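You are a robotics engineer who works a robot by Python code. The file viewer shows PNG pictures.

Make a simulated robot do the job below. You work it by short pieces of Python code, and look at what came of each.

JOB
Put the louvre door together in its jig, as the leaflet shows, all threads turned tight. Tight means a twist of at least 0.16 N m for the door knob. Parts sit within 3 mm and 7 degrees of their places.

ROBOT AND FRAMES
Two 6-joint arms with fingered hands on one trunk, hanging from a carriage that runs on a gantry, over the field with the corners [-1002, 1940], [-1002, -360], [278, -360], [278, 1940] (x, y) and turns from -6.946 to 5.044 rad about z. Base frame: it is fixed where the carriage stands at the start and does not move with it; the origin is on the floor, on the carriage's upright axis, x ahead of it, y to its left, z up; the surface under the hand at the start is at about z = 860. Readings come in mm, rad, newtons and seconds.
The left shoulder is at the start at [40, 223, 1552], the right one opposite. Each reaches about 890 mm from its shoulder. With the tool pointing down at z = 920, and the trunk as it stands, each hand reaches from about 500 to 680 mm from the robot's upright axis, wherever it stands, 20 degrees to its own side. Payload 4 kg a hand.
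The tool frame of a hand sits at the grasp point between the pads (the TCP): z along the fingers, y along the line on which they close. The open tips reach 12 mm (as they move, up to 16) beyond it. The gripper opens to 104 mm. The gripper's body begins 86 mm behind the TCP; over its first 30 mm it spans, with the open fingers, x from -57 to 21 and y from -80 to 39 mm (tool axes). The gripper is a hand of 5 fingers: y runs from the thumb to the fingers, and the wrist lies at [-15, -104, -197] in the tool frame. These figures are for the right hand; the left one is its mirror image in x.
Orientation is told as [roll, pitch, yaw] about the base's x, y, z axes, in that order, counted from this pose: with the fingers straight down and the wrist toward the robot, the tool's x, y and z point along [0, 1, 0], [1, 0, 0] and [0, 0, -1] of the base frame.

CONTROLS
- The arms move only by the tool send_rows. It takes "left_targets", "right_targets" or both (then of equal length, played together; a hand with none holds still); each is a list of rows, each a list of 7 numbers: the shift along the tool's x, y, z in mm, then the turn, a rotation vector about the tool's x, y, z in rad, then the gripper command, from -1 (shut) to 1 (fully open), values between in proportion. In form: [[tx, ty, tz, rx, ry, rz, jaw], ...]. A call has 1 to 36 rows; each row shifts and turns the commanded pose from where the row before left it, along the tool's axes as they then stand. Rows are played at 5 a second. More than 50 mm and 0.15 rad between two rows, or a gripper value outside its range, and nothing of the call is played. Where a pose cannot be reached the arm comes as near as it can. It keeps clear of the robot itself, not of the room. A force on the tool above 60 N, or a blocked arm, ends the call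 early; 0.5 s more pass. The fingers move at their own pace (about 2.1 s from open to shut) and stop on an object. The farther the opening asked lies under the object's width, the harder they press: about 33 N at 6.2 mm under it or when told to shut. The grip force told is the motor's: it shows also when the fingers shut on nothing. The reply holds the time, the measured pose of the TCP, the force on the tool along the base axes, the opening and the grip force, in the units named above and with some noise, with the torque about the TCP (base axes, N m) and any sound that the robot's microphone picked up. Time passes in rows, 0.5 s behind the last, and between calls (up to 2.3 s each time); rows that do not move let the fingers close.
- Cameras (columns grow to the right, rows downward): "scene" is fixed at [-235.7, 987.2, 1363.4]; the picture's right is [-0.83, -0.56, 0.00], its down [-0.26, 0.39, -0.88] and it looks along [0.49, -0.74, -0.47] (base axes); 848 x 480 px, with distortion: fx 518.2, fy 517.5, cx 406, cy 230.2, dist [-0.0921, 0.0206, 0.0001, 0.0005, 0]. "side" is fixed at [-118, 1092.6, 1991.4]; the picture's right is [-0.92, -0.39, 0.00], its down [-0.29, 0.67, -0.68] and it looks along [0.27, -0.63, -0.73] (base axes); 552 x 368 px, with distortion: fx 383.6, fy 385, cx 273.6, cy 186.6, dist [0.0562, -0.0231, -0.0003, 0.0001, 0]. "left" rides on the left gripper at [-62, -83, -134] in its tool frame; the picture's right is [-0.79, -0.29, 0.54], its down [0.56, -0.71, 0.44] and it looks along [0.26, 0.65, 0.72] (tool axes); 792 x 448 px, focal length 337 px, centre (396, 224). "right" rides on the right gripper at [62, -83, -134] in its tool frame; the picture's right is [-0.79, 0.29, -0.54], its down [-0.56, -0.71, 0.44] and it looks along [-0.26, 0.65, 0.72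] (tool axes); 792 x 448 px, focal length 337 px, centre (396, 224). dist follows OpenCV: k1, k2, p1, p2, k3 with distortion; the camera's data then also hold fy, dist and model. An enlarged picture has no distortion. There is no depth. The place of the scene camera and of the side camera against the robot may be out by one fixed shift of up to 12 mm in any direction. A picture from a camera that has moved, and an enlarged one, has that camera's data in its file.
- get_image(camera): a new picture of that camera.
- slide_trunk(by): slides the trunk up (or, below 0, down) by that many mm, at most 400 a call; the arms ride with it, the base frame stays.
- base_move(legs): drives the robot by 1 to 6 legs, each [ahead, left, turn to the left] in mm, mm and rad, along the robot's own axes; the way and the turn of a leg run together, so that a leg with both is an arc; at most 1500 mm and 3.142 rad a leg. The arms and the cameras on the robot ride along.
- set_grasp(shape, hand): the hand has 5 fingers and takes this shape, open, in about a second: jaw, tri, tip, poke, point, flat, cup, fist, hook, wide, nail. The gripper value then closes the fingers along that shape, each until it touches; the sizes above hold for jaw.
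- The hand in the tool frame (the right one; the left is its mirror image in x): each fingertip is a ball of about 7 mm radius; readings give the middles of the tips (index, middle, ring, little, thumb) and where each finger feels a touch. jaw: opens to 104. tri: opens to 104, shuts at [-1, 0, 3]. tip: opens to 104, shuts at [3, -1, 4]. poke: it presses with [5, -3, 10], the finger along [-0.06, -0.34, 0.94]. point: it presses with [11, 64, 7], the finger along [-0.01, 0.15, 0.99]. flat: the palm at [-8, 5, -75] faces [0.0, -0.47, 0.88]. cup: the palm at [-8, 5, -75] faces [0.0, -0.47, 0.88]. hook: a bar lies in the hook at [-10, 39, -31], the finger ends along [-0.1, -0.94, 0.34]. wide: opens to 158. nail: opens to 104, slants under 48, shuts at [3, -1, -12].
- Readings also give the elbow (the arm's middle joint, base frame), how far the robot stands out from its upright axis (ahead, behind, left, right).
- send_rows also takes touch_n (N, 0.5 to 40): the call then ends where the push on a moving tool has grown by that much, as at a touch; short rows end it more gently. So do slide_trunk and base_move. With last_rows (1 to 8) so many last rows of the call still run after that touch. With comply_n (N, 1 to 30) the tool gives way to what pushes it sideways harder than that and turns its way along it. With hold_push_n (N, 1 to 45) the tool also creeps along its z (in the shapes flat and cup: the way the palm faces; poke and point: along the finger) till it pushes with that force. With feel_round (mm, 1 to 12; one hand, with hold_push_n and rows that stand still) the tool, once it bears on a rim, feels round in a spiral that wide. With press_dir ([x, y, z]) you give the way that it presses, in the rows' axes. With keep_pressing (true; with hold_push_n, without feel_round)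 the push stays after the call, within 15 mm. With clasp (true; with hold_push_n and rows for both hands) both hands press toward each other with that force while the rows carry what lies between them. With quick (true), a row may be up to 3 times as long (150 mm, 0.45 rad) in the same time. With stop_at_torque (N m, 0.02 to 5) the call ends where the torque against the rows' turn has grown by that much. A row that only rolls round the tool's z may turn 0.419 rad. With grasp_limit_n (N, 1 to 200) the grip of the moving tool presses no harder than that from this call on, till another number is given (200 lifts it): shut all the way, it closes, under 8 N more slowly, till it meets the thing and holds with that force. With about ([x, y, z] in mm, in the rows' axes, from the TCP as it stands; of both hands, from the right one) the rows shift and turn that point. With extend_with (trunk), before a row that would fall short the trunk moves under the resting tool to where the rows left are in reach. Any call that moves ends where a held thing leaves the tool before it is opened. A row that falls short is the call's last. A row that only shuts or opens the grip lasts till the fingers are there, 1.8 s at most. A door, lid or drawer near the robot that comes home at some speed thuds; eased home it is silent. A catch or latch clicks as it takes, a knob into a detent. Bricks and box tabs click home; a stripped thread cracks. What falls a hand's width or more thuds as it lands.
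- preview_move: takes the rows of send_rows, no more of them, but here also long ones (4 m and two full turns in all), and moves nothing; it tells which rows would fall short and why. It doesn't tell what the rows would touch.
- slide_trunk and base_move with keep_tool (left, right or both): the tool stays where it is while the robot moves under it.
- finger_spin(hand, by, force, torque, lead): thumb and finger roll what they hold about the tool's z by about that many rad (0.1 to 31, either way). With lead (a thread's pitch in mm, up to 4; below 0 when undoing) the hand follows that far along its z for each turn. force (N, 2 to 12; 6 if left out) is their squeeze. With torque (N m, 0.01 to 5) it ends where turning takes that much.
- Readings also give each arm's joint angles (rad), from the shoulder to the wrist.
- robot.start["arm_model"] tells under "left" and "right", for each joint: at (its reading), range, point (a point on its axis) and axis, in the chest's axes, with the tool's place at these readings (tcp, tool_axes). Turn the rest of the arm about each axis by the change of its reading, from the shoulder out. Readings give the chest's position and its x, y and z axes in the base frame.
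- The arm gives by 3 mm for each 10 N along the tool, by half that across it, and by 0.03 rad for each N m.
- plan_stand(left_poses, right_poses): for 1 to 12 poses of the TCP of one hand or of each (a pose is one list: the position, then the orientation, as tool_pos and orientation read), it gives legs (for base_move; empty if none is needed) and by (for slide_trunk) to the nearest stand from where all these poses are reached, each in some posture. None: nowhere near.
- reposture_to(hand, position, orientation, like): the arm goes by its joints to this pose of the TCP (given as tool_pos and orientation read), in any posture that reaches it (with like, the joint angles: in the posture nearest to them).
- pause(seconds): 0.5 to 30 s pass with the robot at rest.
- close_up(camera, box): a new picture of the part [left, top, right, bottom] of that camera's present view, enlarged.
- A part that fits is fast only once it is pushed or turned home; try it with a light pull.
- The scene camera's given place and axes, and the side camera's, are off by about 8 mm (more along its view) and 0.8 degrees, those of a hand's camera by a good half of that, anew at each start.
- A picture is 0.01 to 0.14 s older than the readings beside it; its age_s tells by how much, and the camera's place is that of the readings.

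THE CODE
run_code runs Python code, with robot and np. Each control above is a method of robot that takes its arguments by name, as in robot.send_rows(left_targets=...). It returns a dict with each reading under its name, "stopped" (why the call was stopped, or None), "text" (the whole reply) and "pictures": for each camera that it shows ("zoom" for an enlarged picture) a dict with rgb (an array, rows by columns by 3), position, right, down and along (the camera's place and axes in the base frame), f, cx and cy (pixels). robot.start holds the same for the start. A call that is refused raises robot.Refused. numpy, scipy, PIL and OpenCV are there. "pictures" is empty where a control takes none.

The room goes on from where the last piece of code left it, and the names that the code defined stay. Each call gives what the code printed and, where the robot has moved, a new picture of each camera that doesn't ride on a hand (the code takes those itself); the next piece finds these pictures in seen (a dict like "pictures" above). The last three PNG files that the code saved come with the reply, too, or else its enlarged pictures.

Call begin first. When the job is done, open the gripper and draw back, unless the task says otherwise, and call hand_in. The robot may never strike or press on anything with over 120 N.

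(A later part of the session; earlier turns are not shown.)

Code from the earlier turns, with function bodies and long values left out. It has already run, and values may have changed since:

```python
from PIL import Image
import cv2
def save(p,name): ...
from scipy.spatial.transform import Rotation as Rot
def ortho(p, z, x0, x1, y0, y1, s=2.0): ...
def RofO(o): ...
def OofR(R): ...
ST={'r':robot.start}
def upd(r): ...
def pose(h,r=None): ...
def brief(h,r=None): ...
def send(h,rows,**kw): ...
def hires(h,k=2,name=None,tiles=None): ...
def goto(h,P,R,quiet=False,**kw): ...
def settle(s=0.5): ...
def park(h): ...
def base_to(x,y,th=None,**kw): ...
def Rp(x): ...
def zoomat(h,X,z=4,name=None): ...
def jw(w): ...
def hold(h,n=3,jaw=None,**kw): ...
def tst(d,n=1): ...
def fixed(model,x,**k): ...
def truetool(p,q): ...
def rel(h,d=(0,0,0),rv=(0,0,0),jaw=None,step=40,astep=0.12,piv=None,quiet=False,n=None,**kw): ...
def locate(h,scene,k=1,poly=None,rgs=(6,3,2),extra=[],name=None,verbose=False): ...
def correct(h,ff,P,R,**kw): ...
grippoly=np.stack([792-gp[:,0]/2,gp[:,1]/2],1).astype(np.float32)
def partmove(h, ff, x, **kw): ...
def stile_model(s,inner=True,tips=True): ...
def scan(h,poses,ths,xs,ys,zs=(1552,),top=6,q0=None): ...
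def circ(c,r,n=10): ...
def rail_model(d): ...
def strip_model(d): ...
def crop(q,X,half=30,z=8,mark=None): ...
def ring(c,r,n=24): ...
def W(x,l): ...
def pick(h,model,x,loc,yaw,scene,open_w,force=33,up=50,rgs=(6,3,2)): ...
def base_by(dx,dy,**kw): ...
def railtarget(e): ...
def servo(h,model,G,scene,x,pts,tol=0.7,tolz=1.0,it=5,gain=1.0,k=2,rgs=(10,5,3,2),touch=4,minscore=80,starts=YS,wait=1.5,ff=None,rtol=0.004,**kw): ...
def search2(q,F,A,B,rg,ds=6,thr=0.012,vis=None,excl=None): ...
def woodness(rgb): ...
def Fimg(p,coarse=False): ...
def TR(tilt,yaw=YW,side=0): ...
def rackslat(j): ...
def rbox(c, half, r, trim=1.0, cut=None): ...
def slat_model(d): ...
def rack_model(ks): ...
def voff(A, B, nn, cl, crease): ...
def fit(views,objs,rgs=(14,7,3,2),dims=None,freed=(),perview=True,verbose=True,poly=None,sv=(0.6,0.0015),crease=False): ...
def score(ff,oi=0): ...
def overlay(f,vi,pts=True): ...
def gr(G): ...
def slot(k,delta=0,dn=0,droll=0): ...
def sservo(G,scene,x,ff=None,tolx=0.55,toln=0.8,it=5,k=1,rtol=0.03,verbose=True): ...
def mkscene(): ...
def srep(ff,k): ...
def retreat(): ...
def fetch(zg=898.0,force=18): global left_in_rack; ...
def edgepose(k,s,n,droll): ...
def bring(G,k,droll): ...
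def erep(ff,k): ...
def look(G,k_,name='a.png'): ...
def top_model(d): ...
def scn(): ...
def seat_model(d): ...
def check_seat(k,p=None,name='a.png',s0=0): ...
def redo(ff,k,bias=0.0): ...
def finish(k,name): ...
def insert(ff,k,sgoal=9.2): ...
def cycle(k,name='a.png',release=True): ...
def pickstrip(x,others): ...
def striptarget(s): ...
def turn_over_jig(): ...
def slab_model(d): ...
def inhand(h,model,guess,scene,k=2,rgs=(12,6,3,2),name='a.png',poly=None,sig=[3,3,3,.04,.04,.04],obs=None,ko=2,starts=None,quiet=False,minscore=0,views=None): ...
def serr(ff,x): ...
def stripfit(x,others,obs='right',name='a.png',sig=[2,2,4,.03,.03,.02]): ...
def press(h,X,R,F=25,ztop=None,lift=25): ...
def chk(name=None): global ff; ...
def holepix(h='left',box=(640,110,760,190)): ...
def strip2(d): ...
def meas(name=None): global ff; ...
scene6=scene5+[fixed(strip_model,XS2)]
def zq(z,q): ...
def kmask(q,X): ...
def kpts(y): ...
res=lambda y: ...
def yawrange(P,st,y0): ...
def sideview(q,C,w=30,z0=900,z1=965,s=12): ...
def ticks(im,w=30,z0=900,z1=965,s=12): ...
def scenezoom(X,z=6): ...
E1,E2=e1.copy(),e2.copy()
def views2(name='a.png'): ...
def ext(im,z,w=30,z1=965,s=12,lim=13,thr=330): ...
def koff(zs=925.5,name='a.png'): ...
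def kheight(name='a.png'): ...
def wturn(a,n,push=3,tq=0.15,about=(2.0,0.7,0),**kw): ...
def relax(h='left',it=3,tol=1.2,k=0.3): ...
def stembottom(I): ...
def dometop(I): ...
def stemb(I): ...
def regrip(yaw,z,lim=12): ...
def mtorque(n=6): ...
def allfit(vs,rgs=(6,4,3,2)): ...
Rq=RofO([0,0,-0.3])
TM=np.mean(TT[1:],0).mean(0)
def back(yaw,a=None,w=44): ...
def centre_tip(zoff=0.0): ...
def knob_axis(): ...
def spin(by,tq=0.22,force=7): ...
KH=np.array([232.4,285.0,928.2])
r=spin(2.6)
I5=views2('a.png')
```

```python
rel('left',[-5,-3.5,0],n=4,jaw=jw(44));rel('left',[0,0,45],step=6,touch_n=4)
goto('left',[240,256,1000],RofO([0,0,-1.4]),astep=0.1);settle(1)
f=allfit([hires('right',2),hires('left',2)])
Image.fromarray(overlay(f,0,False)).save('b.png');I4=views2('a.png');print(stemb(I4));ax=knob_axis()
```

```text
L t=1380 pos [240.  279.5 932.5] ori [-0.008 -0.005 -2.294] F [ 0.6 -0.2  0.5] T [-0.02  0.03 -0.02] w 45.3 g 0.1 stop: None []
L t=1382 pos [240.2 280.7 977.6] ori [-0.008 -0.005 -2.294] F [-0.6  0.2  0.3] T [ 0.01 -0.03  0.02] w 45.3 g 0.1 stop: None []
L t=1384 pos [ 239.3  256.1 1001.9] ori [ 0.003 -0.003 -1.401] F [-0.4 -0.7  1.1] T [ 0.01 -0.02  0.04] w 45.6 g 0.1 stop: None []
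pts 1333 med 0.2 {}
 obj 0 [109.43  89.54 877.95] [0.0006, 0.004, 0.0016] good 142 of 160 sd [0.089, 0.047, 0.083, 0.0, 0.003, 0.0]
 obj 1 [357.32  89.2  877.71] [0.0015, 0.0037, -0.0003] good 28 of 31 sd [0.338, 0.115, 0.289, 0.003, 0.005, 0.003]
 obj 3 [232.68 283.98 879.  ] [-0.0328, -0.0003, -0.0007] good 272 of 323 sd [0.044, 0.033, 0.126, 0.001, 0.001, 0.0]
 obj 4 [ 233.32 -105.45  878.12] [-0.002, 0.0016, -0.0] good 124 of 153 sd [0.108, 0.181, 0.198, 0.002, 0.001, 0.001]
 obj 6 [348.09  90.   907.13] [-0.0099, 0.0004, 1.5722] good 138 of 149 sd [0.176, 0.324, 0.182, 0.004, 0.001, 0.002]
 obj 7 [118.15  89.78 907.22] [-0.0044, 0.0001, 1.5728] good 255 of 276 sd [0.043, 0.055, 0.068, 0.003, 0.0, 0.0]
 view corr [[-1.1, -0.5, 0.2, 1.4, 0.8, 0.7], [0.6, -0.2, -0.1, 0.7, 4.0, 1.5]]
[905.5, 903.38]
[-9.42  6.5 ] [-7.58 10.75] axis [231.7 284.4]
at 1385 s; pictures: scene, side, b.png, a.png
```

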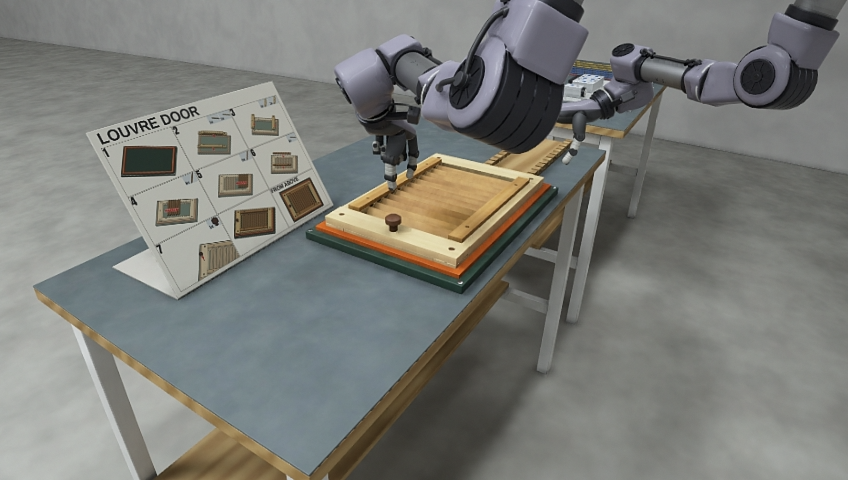

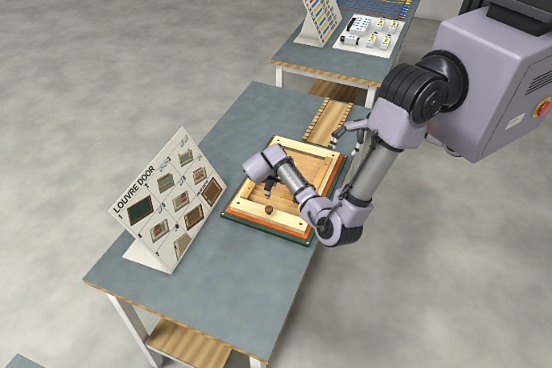

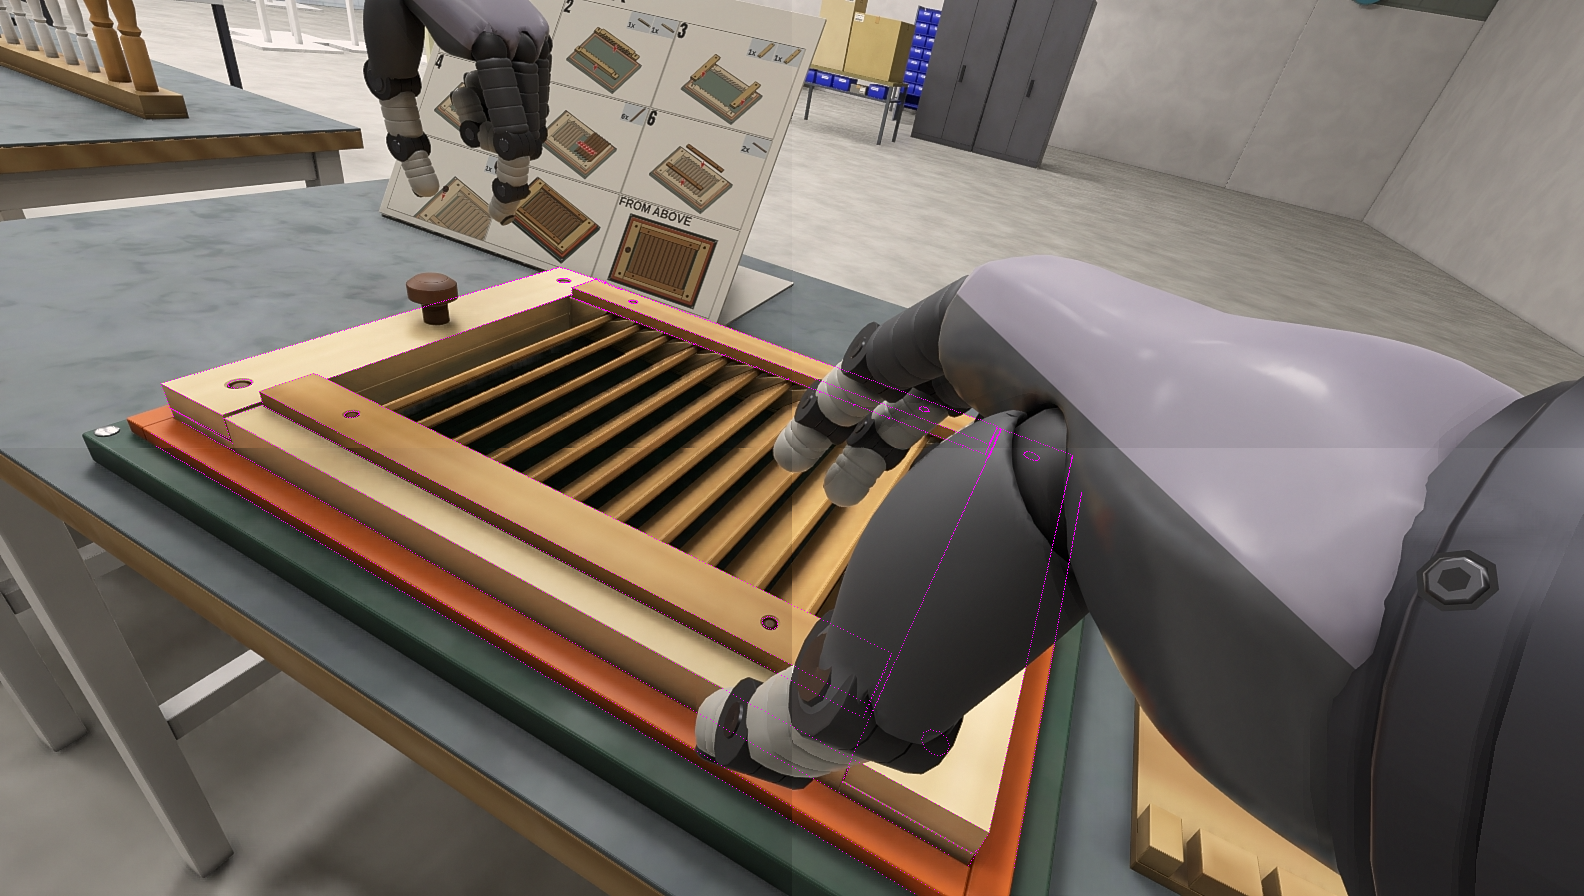

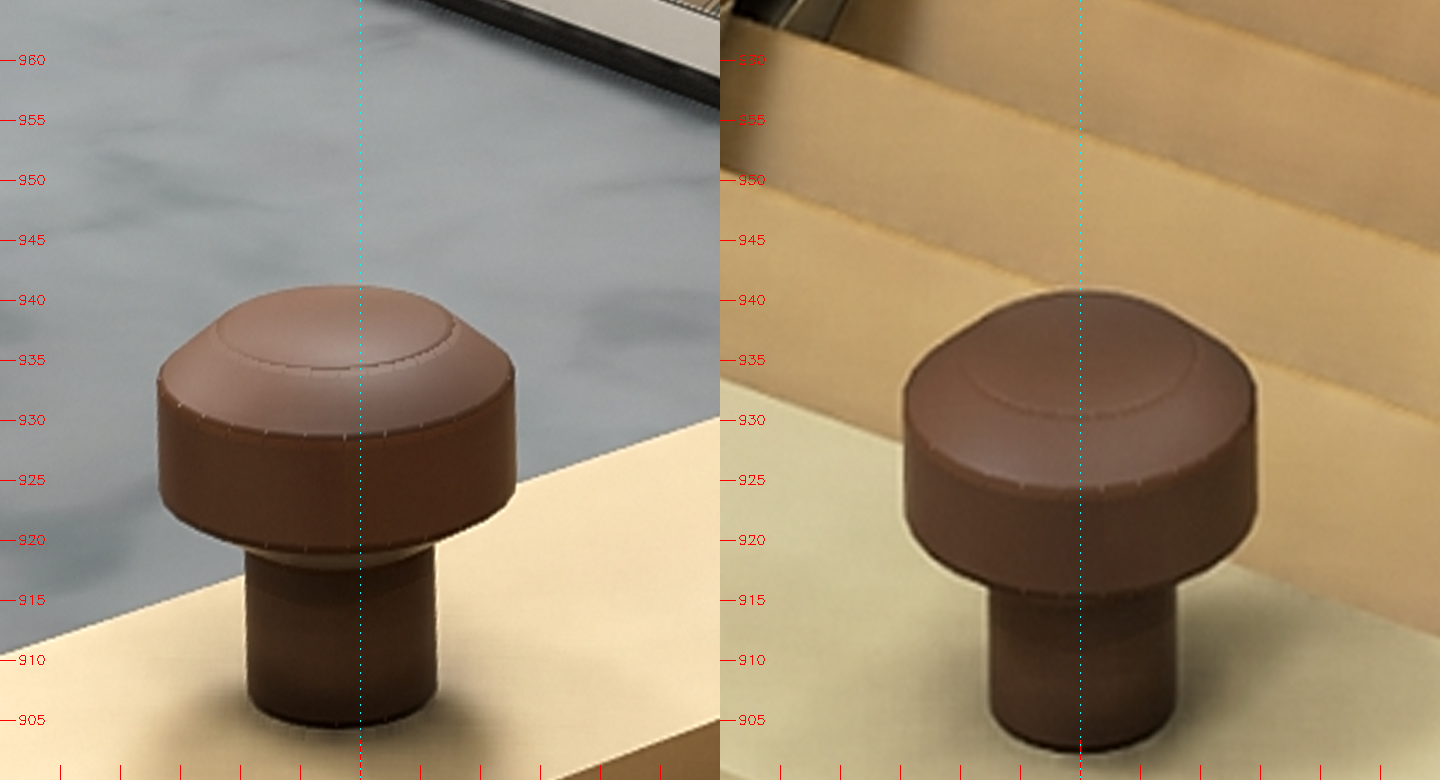

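```python
goto('left',[240,256,1000],Rq,jaw=-1,astep=0.1,grasp_limit_n=15)
for x in(118,348):
    assert goto('left',[x,276,985],Rq,quiet=True) is not None
    press('left',[x,279,909],Rq,18,lift=50)
goto('left',[240,256,1000],RofO([0,0,-1.4]),jaw=jw(46),astep=0.1);settle(1)
f=allfit([hires('right',2),hires('left',2)])
I4=views2('a.png');print(stemb(I4));ax=knob_axis()
```

```text
L t=1388 pos [241.1 254.3 997.9] ori [-0.002  0.002 -0.303] F [ 0.5 -0.5 -0.5] T [0.01 0.   0.  ] w 0.1 g 14.8 stop: None []
touch z 917.2 
L t=1398 pos [119.1 278.2 917.1] ori [ 0.001 -0.002 -0.302] F [ 0.1 -0.4  1.2] T [0.   0.   0.02] w 0.1 g 14.6 stop: stopped in row 12 (left hand): the force on the tool changed by as much as was asked; the commanded pose now lies on the row's line, as far along as the tool got []
 sound None 
L t=1399 pos [119.1 278.3 917.1] ori [ 0.001 -0.002 -0.302] F [-0.27 -0.31  0.78] T [0.01 0.   0.  ] w 0.1 g 15.1 stop: None []
touch z 919.3 
L t=1413 pos [347.9 277.8 916.6] ori [-0.002 -0.003 -0.303] F [0.1 0.8 0.6] T [-0.02 -0.03  0.02] w 0.1 g 15.3 stop: stopped in row 17 (left hand): the force on the tool changed by as much as was asked; the commanded pose now lies on the row's line, as far along as the tool got []
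 sound None 
L t=1414 pos [348.1 279.3 917.3] ori [-0.002 -0.005 -0.303] F [-0.08  0.15  0.39] T [-0.01 -0.02 -0.02] w 0.1 g 14.6 stop: None []
L t=1419 pos [241.9 254.5 999.4] ori [-0.002  0.    -1.398] F [0.2 0.3 0.3] T [ 0.05  0.04 -0.03] w 43.5 g 0.1 stop: None []
pts 1302 med 0.21 {}
 obj 0 [109.38  89.42 877.83] [0.0, 0.0066, 0.0012] good 139 of 154 sd [0.088, 0.037, 0.079, 0.0, 0.003, 0.0]
 obj 1 [357.45  89.16 877.74] [0.0006, 0.0005, -0.003] good 29 of 32 sd [0.318, 0.093, 0.285, 0.002, 0.005, 0.003]
 obj 3 [233.11 284.26 877.84] [-0.0076, -0.0024, -0.0009] good 266 of 311 sd [0.043, 0.033, 0.124, 0.001, 0.001, 0.0]
 obj 4 [ 233.08 -105.25  878.34] [-0.0024, 0.0015, 0.0007] good 119 of 146 sd [0.114, 0.196, 0.206, 0.002, 0.001, 0.001]
 obj 6 [348.24  90.   907.09] [-0.0101, 0.0009, 1.5711] good 140 of 152 sd [0.174, 0.321, 0.181, 0.004, 0.001, 0.002]
 obj 7 [118.17  89.78 907.18] [-0.0034, 0.0005, 1.5724] good 251 of 265 sd [0.043, 0.054, 0.067, 0.003, 0.0, 0.0]
 view corr [[-1.4, -0.4, 0.2, 1.5, 1.6, 0.4], [-0.1, -0.8, -0.6, -1.3, 2.6, -1.5]]
[904.17, 903.0]
[-8.67  7.08] [-7.75 10.5 ] axis [232.3 283.9]
at 1420 s; pictures: scene, side, a.png
```

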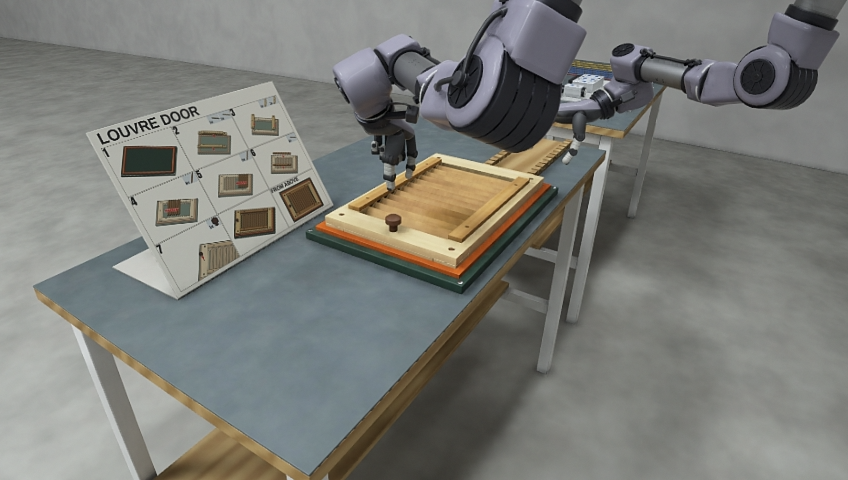

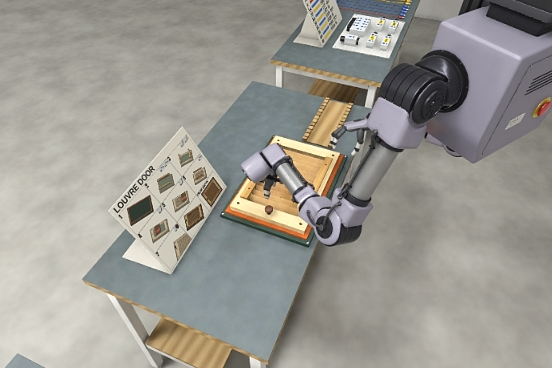

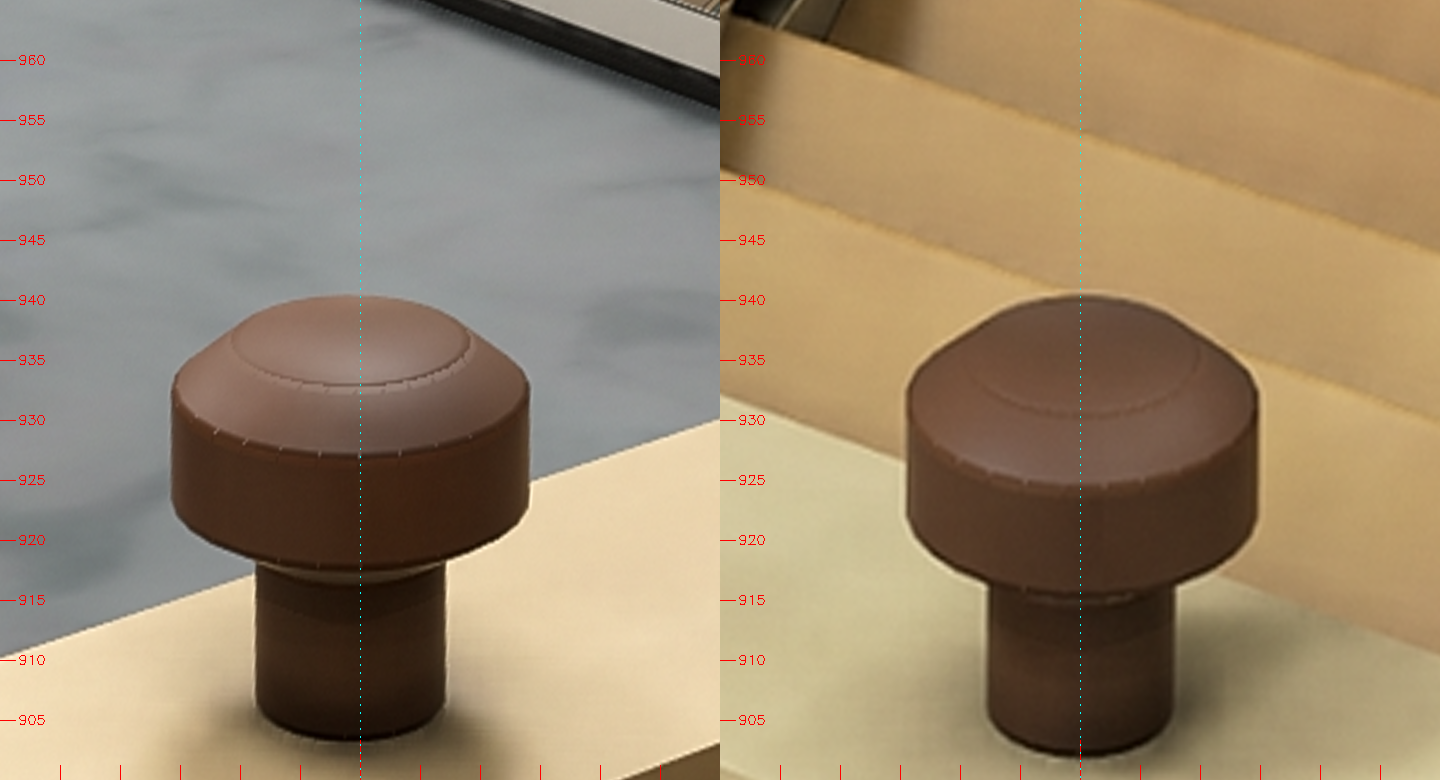

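```python
Rs=RofO([0,0,0.3]);KH=np.array([233.1,284.8,928.0])
goto('left',[234,285,985],Rs,astep=0.1)
Pk=KH-Rs@(TM+[0,0.8,-1.8])
goto('left',Pk+[0,0,28],Rs,step=8,touch_n=2);settle(.5)
fl=locate('left',scene6,k=2,poly=grippoly,rgs=(8,5,3,2))
r=correct('left',fl,Pk,Rs,step=2.5,touch_n=2);settle(.7);centre_tip()
hold('left',2,jaw=jw(35));hold('left',3,jaw=-1,grasp_limit_n=6);relax(it=2,tol=1.0);print(ST['r'].get('left_touch'))
hold('left',3,jaw=-1,grasp_limit_n=14);relax(it=2,tol=1.0);print(ST['r'].get('left_touch'))
def mt(n=4):
    T=[];F=[]
    for i in range(n): settle(.5);T.append(ST['r']['left_ft_torque']);F.append(ST['r']['left_mean force'])
    T=np.mean(T,0);F=np.mean(F,0);P,R=pose('left');tc=[t for t in ST['r'].get('left_touch') or [] if t is not None]
    a=np.mean(tc,0)*[1,1,0] if len(tc)==2 else np.array([-2,0,0]);tz=T[2]-np.cross(R@a/1000,F)[2];r=ST['r']
    print('yaw %.2f'%OofR(R)[2],'Tz %.3f'%tz,'F',F.round(1),'g',r['left_grasp_force'],'w',r['left_width'],'touch',tc,[r['left_fingertips'][i] for i in(0,4)]);return tz,F,tc
mt()
for i in range(8):
    r=upd(robot.send_rows(left_targets=[[0,0,0,0,0,0.025,-1]]*3,hold_push_n=3,about=[-2.8,-0.3,0]))
    if 'sound' in r['text'] or r['stopped']: print(r['text'][-300:])
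    tz,F,tc=mt()
    if tz>0.2 or np.linalg.norm(F[:2])>5 or len(tc)<2 or r['stopped']: break
I4=views2('a.png');zoomat('left',KH,4,'b.png');
```

```text
L t=1424 pos [232.4 286.2 987.4] ori [-0.004 -0.002  0.303] F [ 0.5 -0.3 -0.8] T [-0.01 -0.01 -0.01] w 43.5 g 0.1 stop: None []
L t=1426 pos [232.3 288.3 957. ] ori [ 0.003 -0.001  0.298] F [-0.2 -0.3  0.3] T [-0.03  0.03  0.01] w 43.5 g 0.1 stop: None []
seen tool [230.13 287.46 955.92] [0.0035, -0.0039, 0.2987] n 222
L t=1429 pos [234.8 288.7 930.8] ori [0.003 0.001 0.298] F [0.6 0.9 0.6] T [-0.02 -0.01 -0.01] w 43.5 g 0.0 stop: None []
seen tool [232.57 288.26 929.38] [0.0003, 0.0049, 0.299] n 186
tip error [ 0.7  0.3 -0.2]
F [-1.1 -1.4 -0.1] T [0.03, -0.01, 0.03]
[[-6.7, 12.2, 4.3], None, None, None, [-0.3, -17.4, 3.3]]
F [-0.7 -0.6  0. ] T [0.02, -0.03, 0.08]
[[-6.9, 12.6, 4.0], None, None, None, [-0.2, -16.1, 3.5]]
yaw 0.30 Tz 0.068 F [-0.7 -0.6  0. ] g 14.2 w 24.6 touch [[-7.0, 13.5, 4.1], [-0.3, -16.6, 3.5]] [[-7.2, 16.6, 3.9], [0.4, -22.7, 2.7]]
yaw 0.23 Tz 0.115 F [-1.8  0.6  4.9] g 13.6 w 22.6 touch [[-5.5, 12.1, 3.6], [-0.5, -16.9, 3.1]] [[-7.6, 15.5, 4.1], [0.4, -22.7, 2.7]]
yaw 0.16 Tz 0.151 F [-0.  -1.6  2.8] g 14.0 w 22.6 touch [[-6.3, 11.5, 4.8], [0.0, -17.5, 3.0]] [[-7.6, 15.5, 4.1], [-1.4, -21.7, 2.8]]
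yaw 0.08 Tz 0.169 F [-0.8 -2.6  3. ] g 14.1 w 22.7 touch [[-5.2, 12.0, 3.9], [-0.9, -17.6, 3.5]] [[-7.6, 15.5, 4.1], [-0.3, -22.4, 3.0]]
yaw 0.00 Tz 0.180 F [-0.5 -0.6  3.2] g 13.8 w 23.1 touch [[-5.5, 12.2, 4.7], [-0.3, -16.8, 3.3]] [[-7.6, 15.5, 4.1], [-0.3, -22.4, 3.0]]
yaw -0.07 Tz 0.232 F [-0.3 -0.4  3.1] g 14.1 w 23.2 touch [[-6.3, 11.2, 4.0], [-0.3, -17.7, 3.8]] [[-7.6, 15.5, 4.1], [-0.3, -22.4, 3.0]]
at 1454 s; pictures: scene, side, a.png, b.png
```

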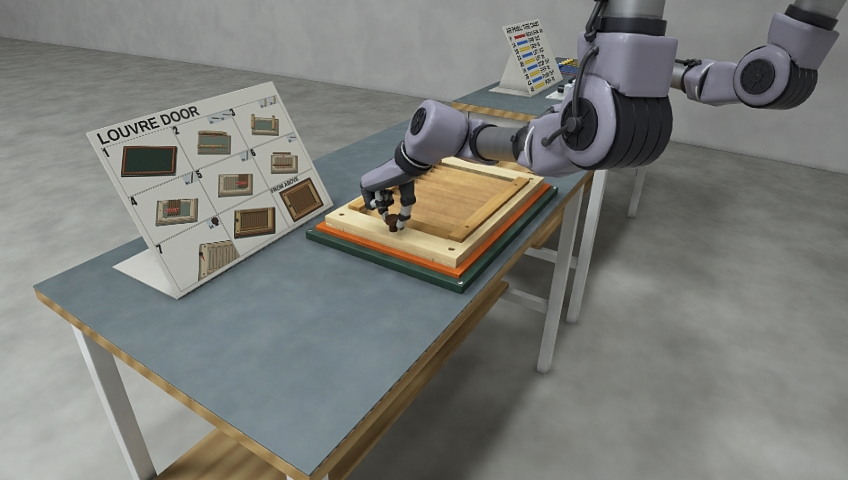

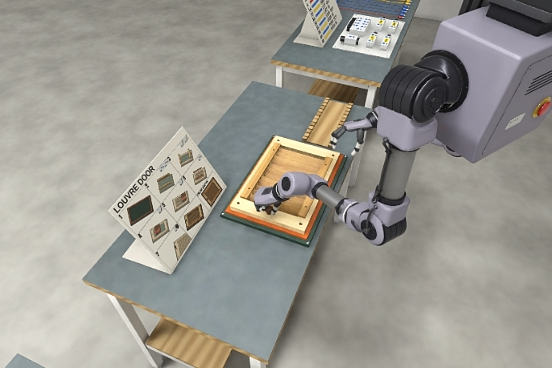

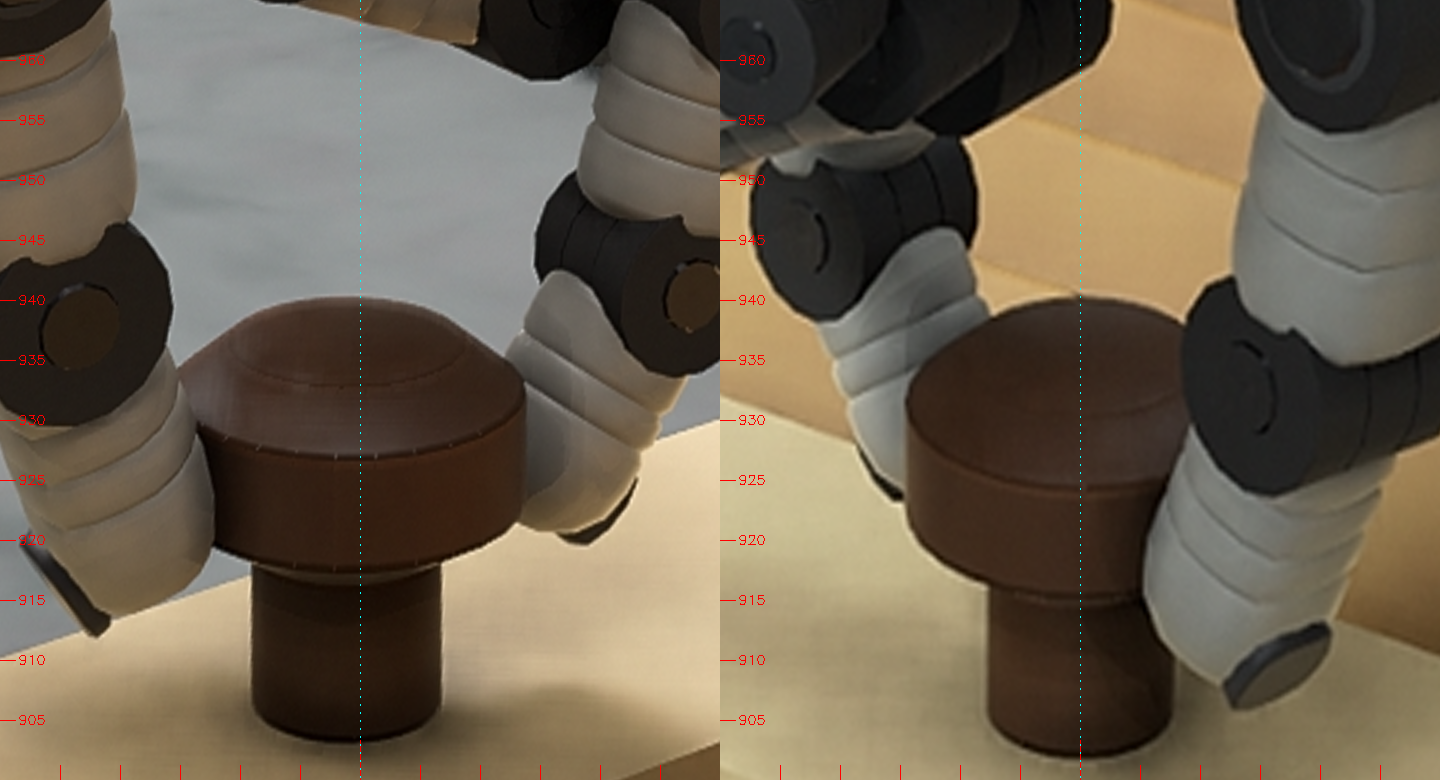

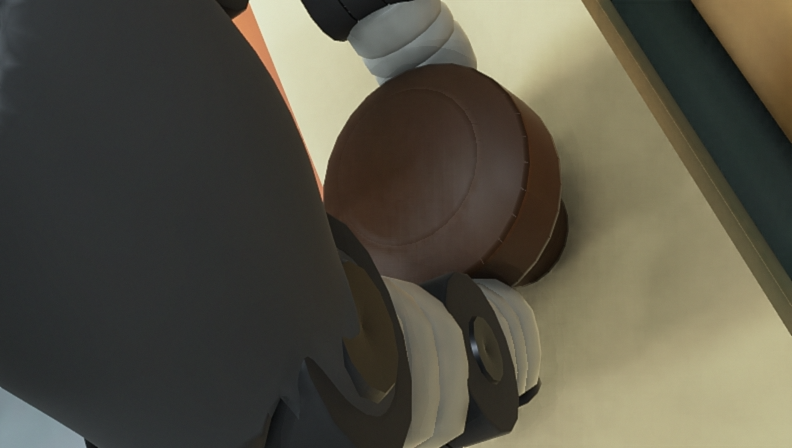

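```python
tz,F,tc=mt(12)
if tz<0.225:
    r=upd(robot.send_rows(left_targets=[[0,0,0,0,0,0.02,-1]]*3,hold_push_n=3,about=[-2.8,-0.3,0]));print(r['stopped'],[l for l in r['text'].split('\n') if 'sound' in l or 'crack' in l])
    tz,F,tc=mt(12)
print([k for k in ST['r'] if 'sound' in k])
hold('left',2,jaw=jw(30));hold('left',2,jaw=jw(44));mt(10)
I4=views2('a.png');print(stemb(I4))
```

```text
yaw -0.07 Tz 0.221 F [ 0.  -0.3  2.9] g 13.6 w 23.2 touch [[-6.0, 11.5, 4.1], [-0.2, -17.2, 3.1]] [[-7.6, 15.5, 4.1], [-0.3, -22.4, 3.0]]
None []
yaw -0.13 Tz 0.232 F [-0.6 -0.7  3.4] g 14.3 w 23.0 touch [[-6.1, 11.8, 3.9], [-1.2, -18.1, 3.3]] [[-7.6, 15.5, 4.1], [-0.3, -22.4, 3.0]]
[]
yaw -0.13 Tz 0.004 F [-0.  -0.   0.1] g 0.1 w 43.6 touch [] [[-7.3, 28.9, 4.1], [-0.5, -30.2, 3.5]]
[904.17, 902.83]
at 1475 s; pictures: scene, side, a.png
```

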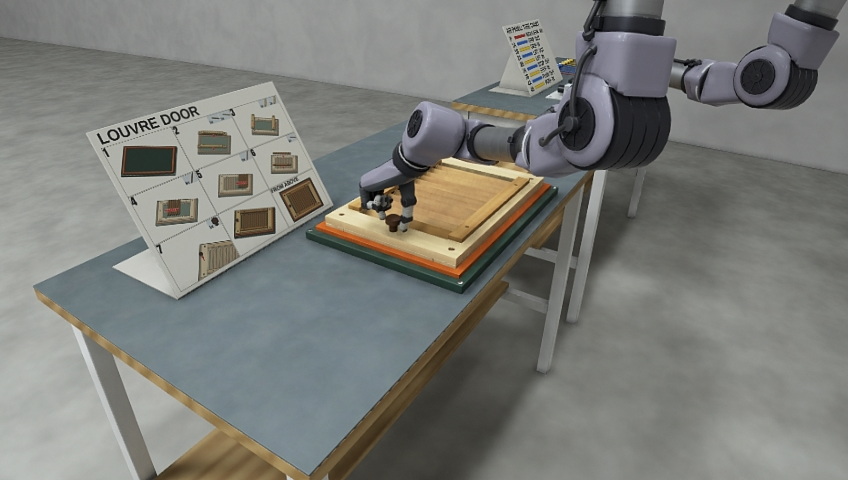

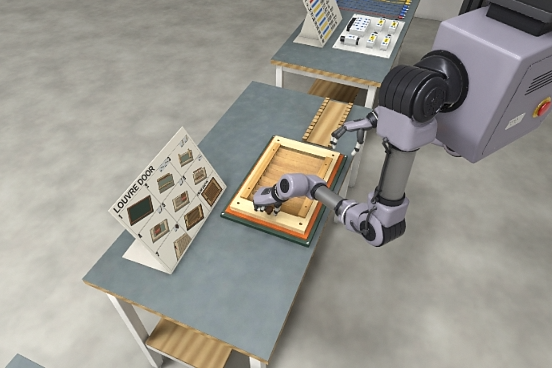

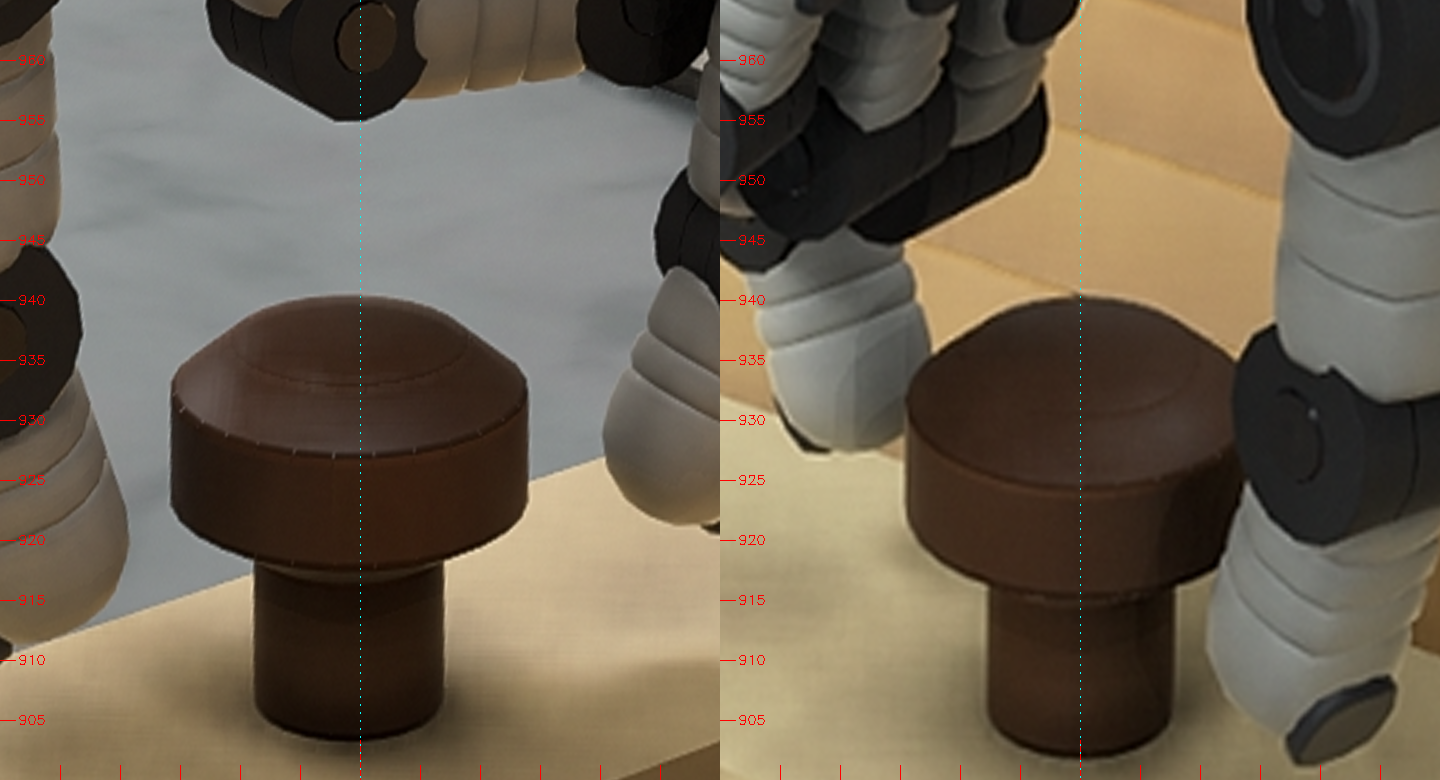

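```python
rel('left',[0,0,55],step=6,touch_n=4)
goto('left',[240,256,1020],RofO([0,0,-1.4]),astep=0.1);settle(1)
V=[hires('right',2),hires('left',2)]
goto('left',[200,260,1080],RofO([0,0,-0.3]),astep=0.1);settle(1)
V.append(hires('left',2,'a.png'))
f=allfit(V)
```

```text
L t=1477 pos [235.8 288.8 984. ] ori [-0.005  0.002 -0.134] F [-0.5 -0.3  0.2] T [0.02 0.02 0.  ] w 43.6 g 0.0 stop: None []
L t=1480 pos [ 239.6  256.1 1020.6] ori [-0.005  0.004 -1.404] F [ 0.2 -0.3  0.3] T [-0.02 -0.01  0.02] w 43.6 g 0.0 stop: None []
L t=1484 pos [ 200.3  260.6 1078.4] ori [ 0.005 -0.002 -0.301] F [0.1 0.5 0.4] T [ 0.02 -0.03 -0.02] w 43.6 g 0.1 stop: None []
pts 1886 med 0.22 {}
 obj 0 [109.4   89.5  877.89] [0.0003, 0.0079, 0.0009] good 157 of 187 sd [0.09, 0.036, 0.081, 0.0, 0.003, 0.0]
 obj 1 [357.06  90.07 877.87] [0.0, 0.0057, -0.0014] good 80 of 86 sd [0.173, 0.08, 0.214, 0.001, 0.003, 0.001]
 obj 3 [233.15 284.54 878.17] [-0.0025, -0.0004, -0.0019] good 377 of 428 sd [0.042, 0.037, 0.106, 0.001, 0.001, 0.0]
 obj 4 [ 233.42 -105.58  877.96] [-0.0006, 0.0015, -0.0008] good 185 of 227 sd [0.069, 0.113, 0.142, 0.002, 0.001, 0.001]
 obj 6 [348.19  89.83 907.21] [-0.0101, -0.0002, 1.5709] good 291 of 311 sd [0.086, 0.096, 0.151, 0.003, 0.001, 0.001]
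 obj 7 [118.19  89.82 907.3 ] [-0.0028, -0.0003, 1.5721] good 334 of 370 sd [0.037, 0.047, 0.065, 0.003, 0.0, 0.0]
 view corr [[-1.5, -0.7, -0.0, 1.2, 1.5, 0.6], [0.0, 0.9, 1.0, -0.7, 1.0, -1.1], [1.3, -1.2, -0.9, 0.3, -1.2, 0.1]]
at 1485 s; pictures: scene, side, a.png
```

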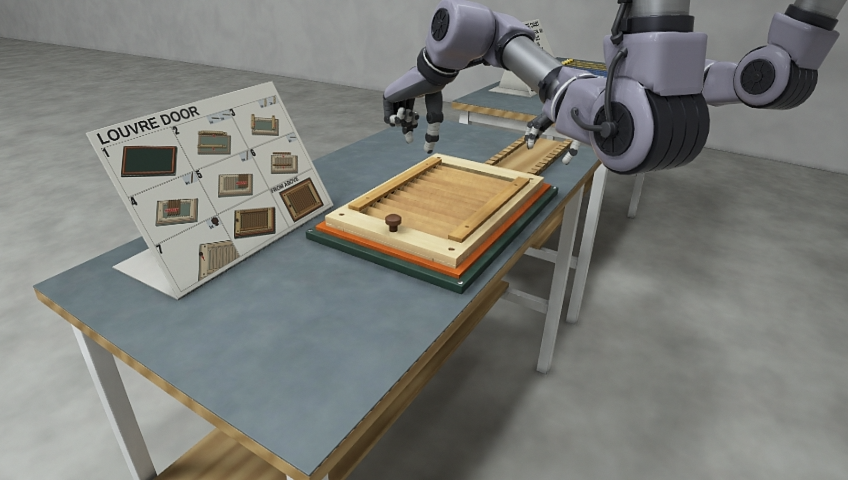

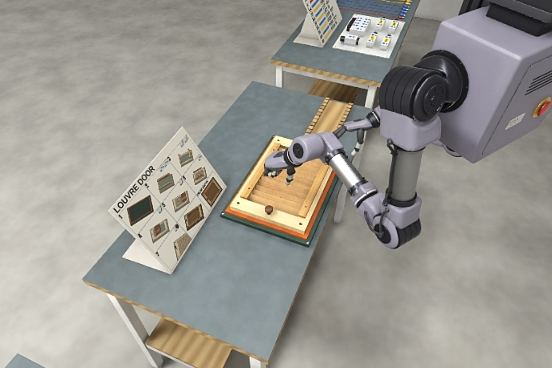

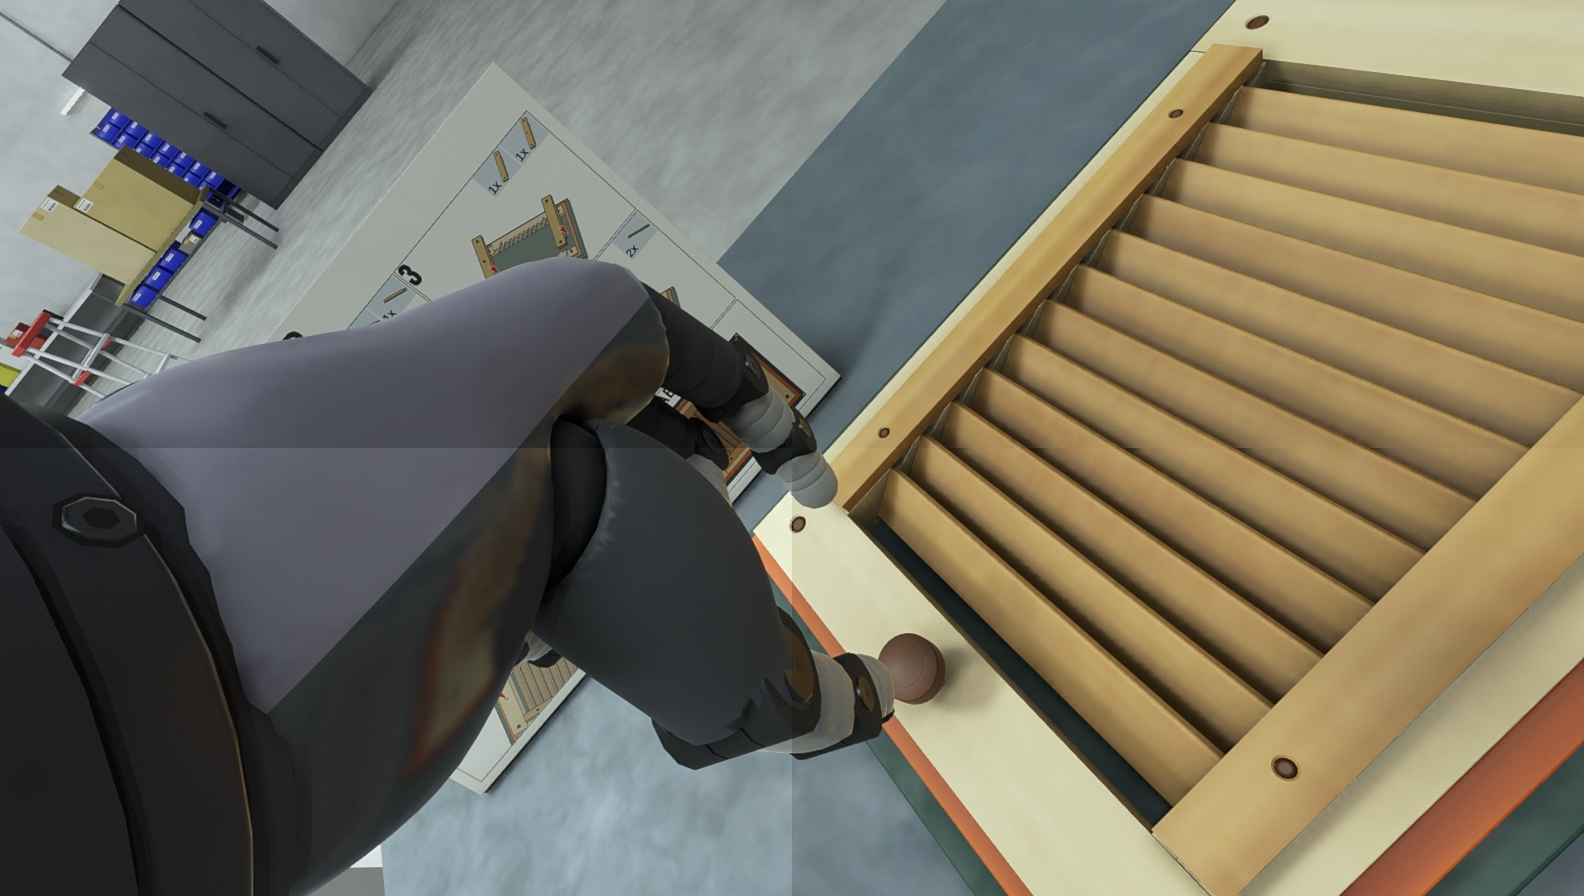

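```python
goto('left',[200,330,1130],RofO([0,0,0.0]),astep=0.1);settle(1)
fl=locate('left',scene6,k=2,poly=grippoly,rgs=(10,6,3,2))
ims=[]
for q in(fl['Q'][0],f['Q'][0]):
    im=ortho(q,905.5,70,400,-150,330,s=2.5)
    for k in range(12):
        u=int(round((330-(222.2-26*k))*2.5))
        for x in(140,233,325): cv2.circle(im,(u,int((400-x)*2.5)),2,(255,0,0),-1)
    ims.append(im)
Image.fromarray(np.vstack(ims)).save('a.png')
goto('left',[150,330,1200],RofO([0,-0.2,-0.4]),jaw=1)
park('left');goto('right',[20,-120,1150],[0.2,-0.3,-0.2],jaw=1);park('right')
base_to(-520,150,-0.6)
settle(1);brief('left');brief('right')
save(robot.close_up(camera='scene',box=[190,110,590,336])['pictures']['zoom'],'b.png')
save(robot.close_up(camera='side',box=[170,110,380,250])['pictures']['zoom'],'c.png')
```

```text
L t=1487 pos [ 200.1  329.  1129.4] ori [-0.002  0.006  0.   ] F [0.8 0.1 0.7] T [-0.03  0.01 -0.01] w 43.6 g 0.1 stop: None []
seen tool [ 197.96  327.97 1128.27] [0.0007, 0.0048, 0.0003] n 533
NOT MOVED [ 150  330 1200] left hand would fall short: row 3, 4 (row 3: joint 3 at its end (1 is at the shoulder); short by 12.0 mm and 0.052 rad; the last pose is in reach with the trunk moved by 50.0 mm; with extend_with the robot looks for a place from which the rows are in reach)
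L t=1490 pos [ 333.8  197.3 1322.7] ori [ 0.001 -0.303 -0.601] F [-0.1  0.3 -1. ] T [-0.03 -0.01  0.  ] w 43.6 g 0.0 stop: None []
NOT MOVED [  20 -120 1150] right hand would fall short: row 4, 5 (row 4: the arm would meet the robot's body; short by 20.0 mm and 0.07 rad; another posture of the arm reaches the last pose; with extend_with the robot looks for a place from which the rows are in reach)
R t=1494 pos [ -36.7 -347.6 1320.7] ori [ 0.004 -0.302 -0.601] F [-0.1  0.  -1.1] T [0.   0.03 0.02] w 64.5 g 0.0 stop: None []
stand [-522.3    149.2   1552.1     -0.602] None
L t=1497 pos [  92.9  129.1 1322. ] ori [-0.001 -0.307 -0.6  ] F [ 0.05 -0.03  0.23] T [ 0.03 -0.02  0.  ] w 43.6 g 0.0 stop: None []
R t=1497 pos [-278.3 -415.7 1321.9] ori [ 0.005 -0.3   -0.602] F [-0.12  0.1  -0.24] T [-0.01  0.   -0.01] w 64.5 g 0.0 stop: None []
at 1497 s; pictures: scene, side, a.png, b.png, c.png
```

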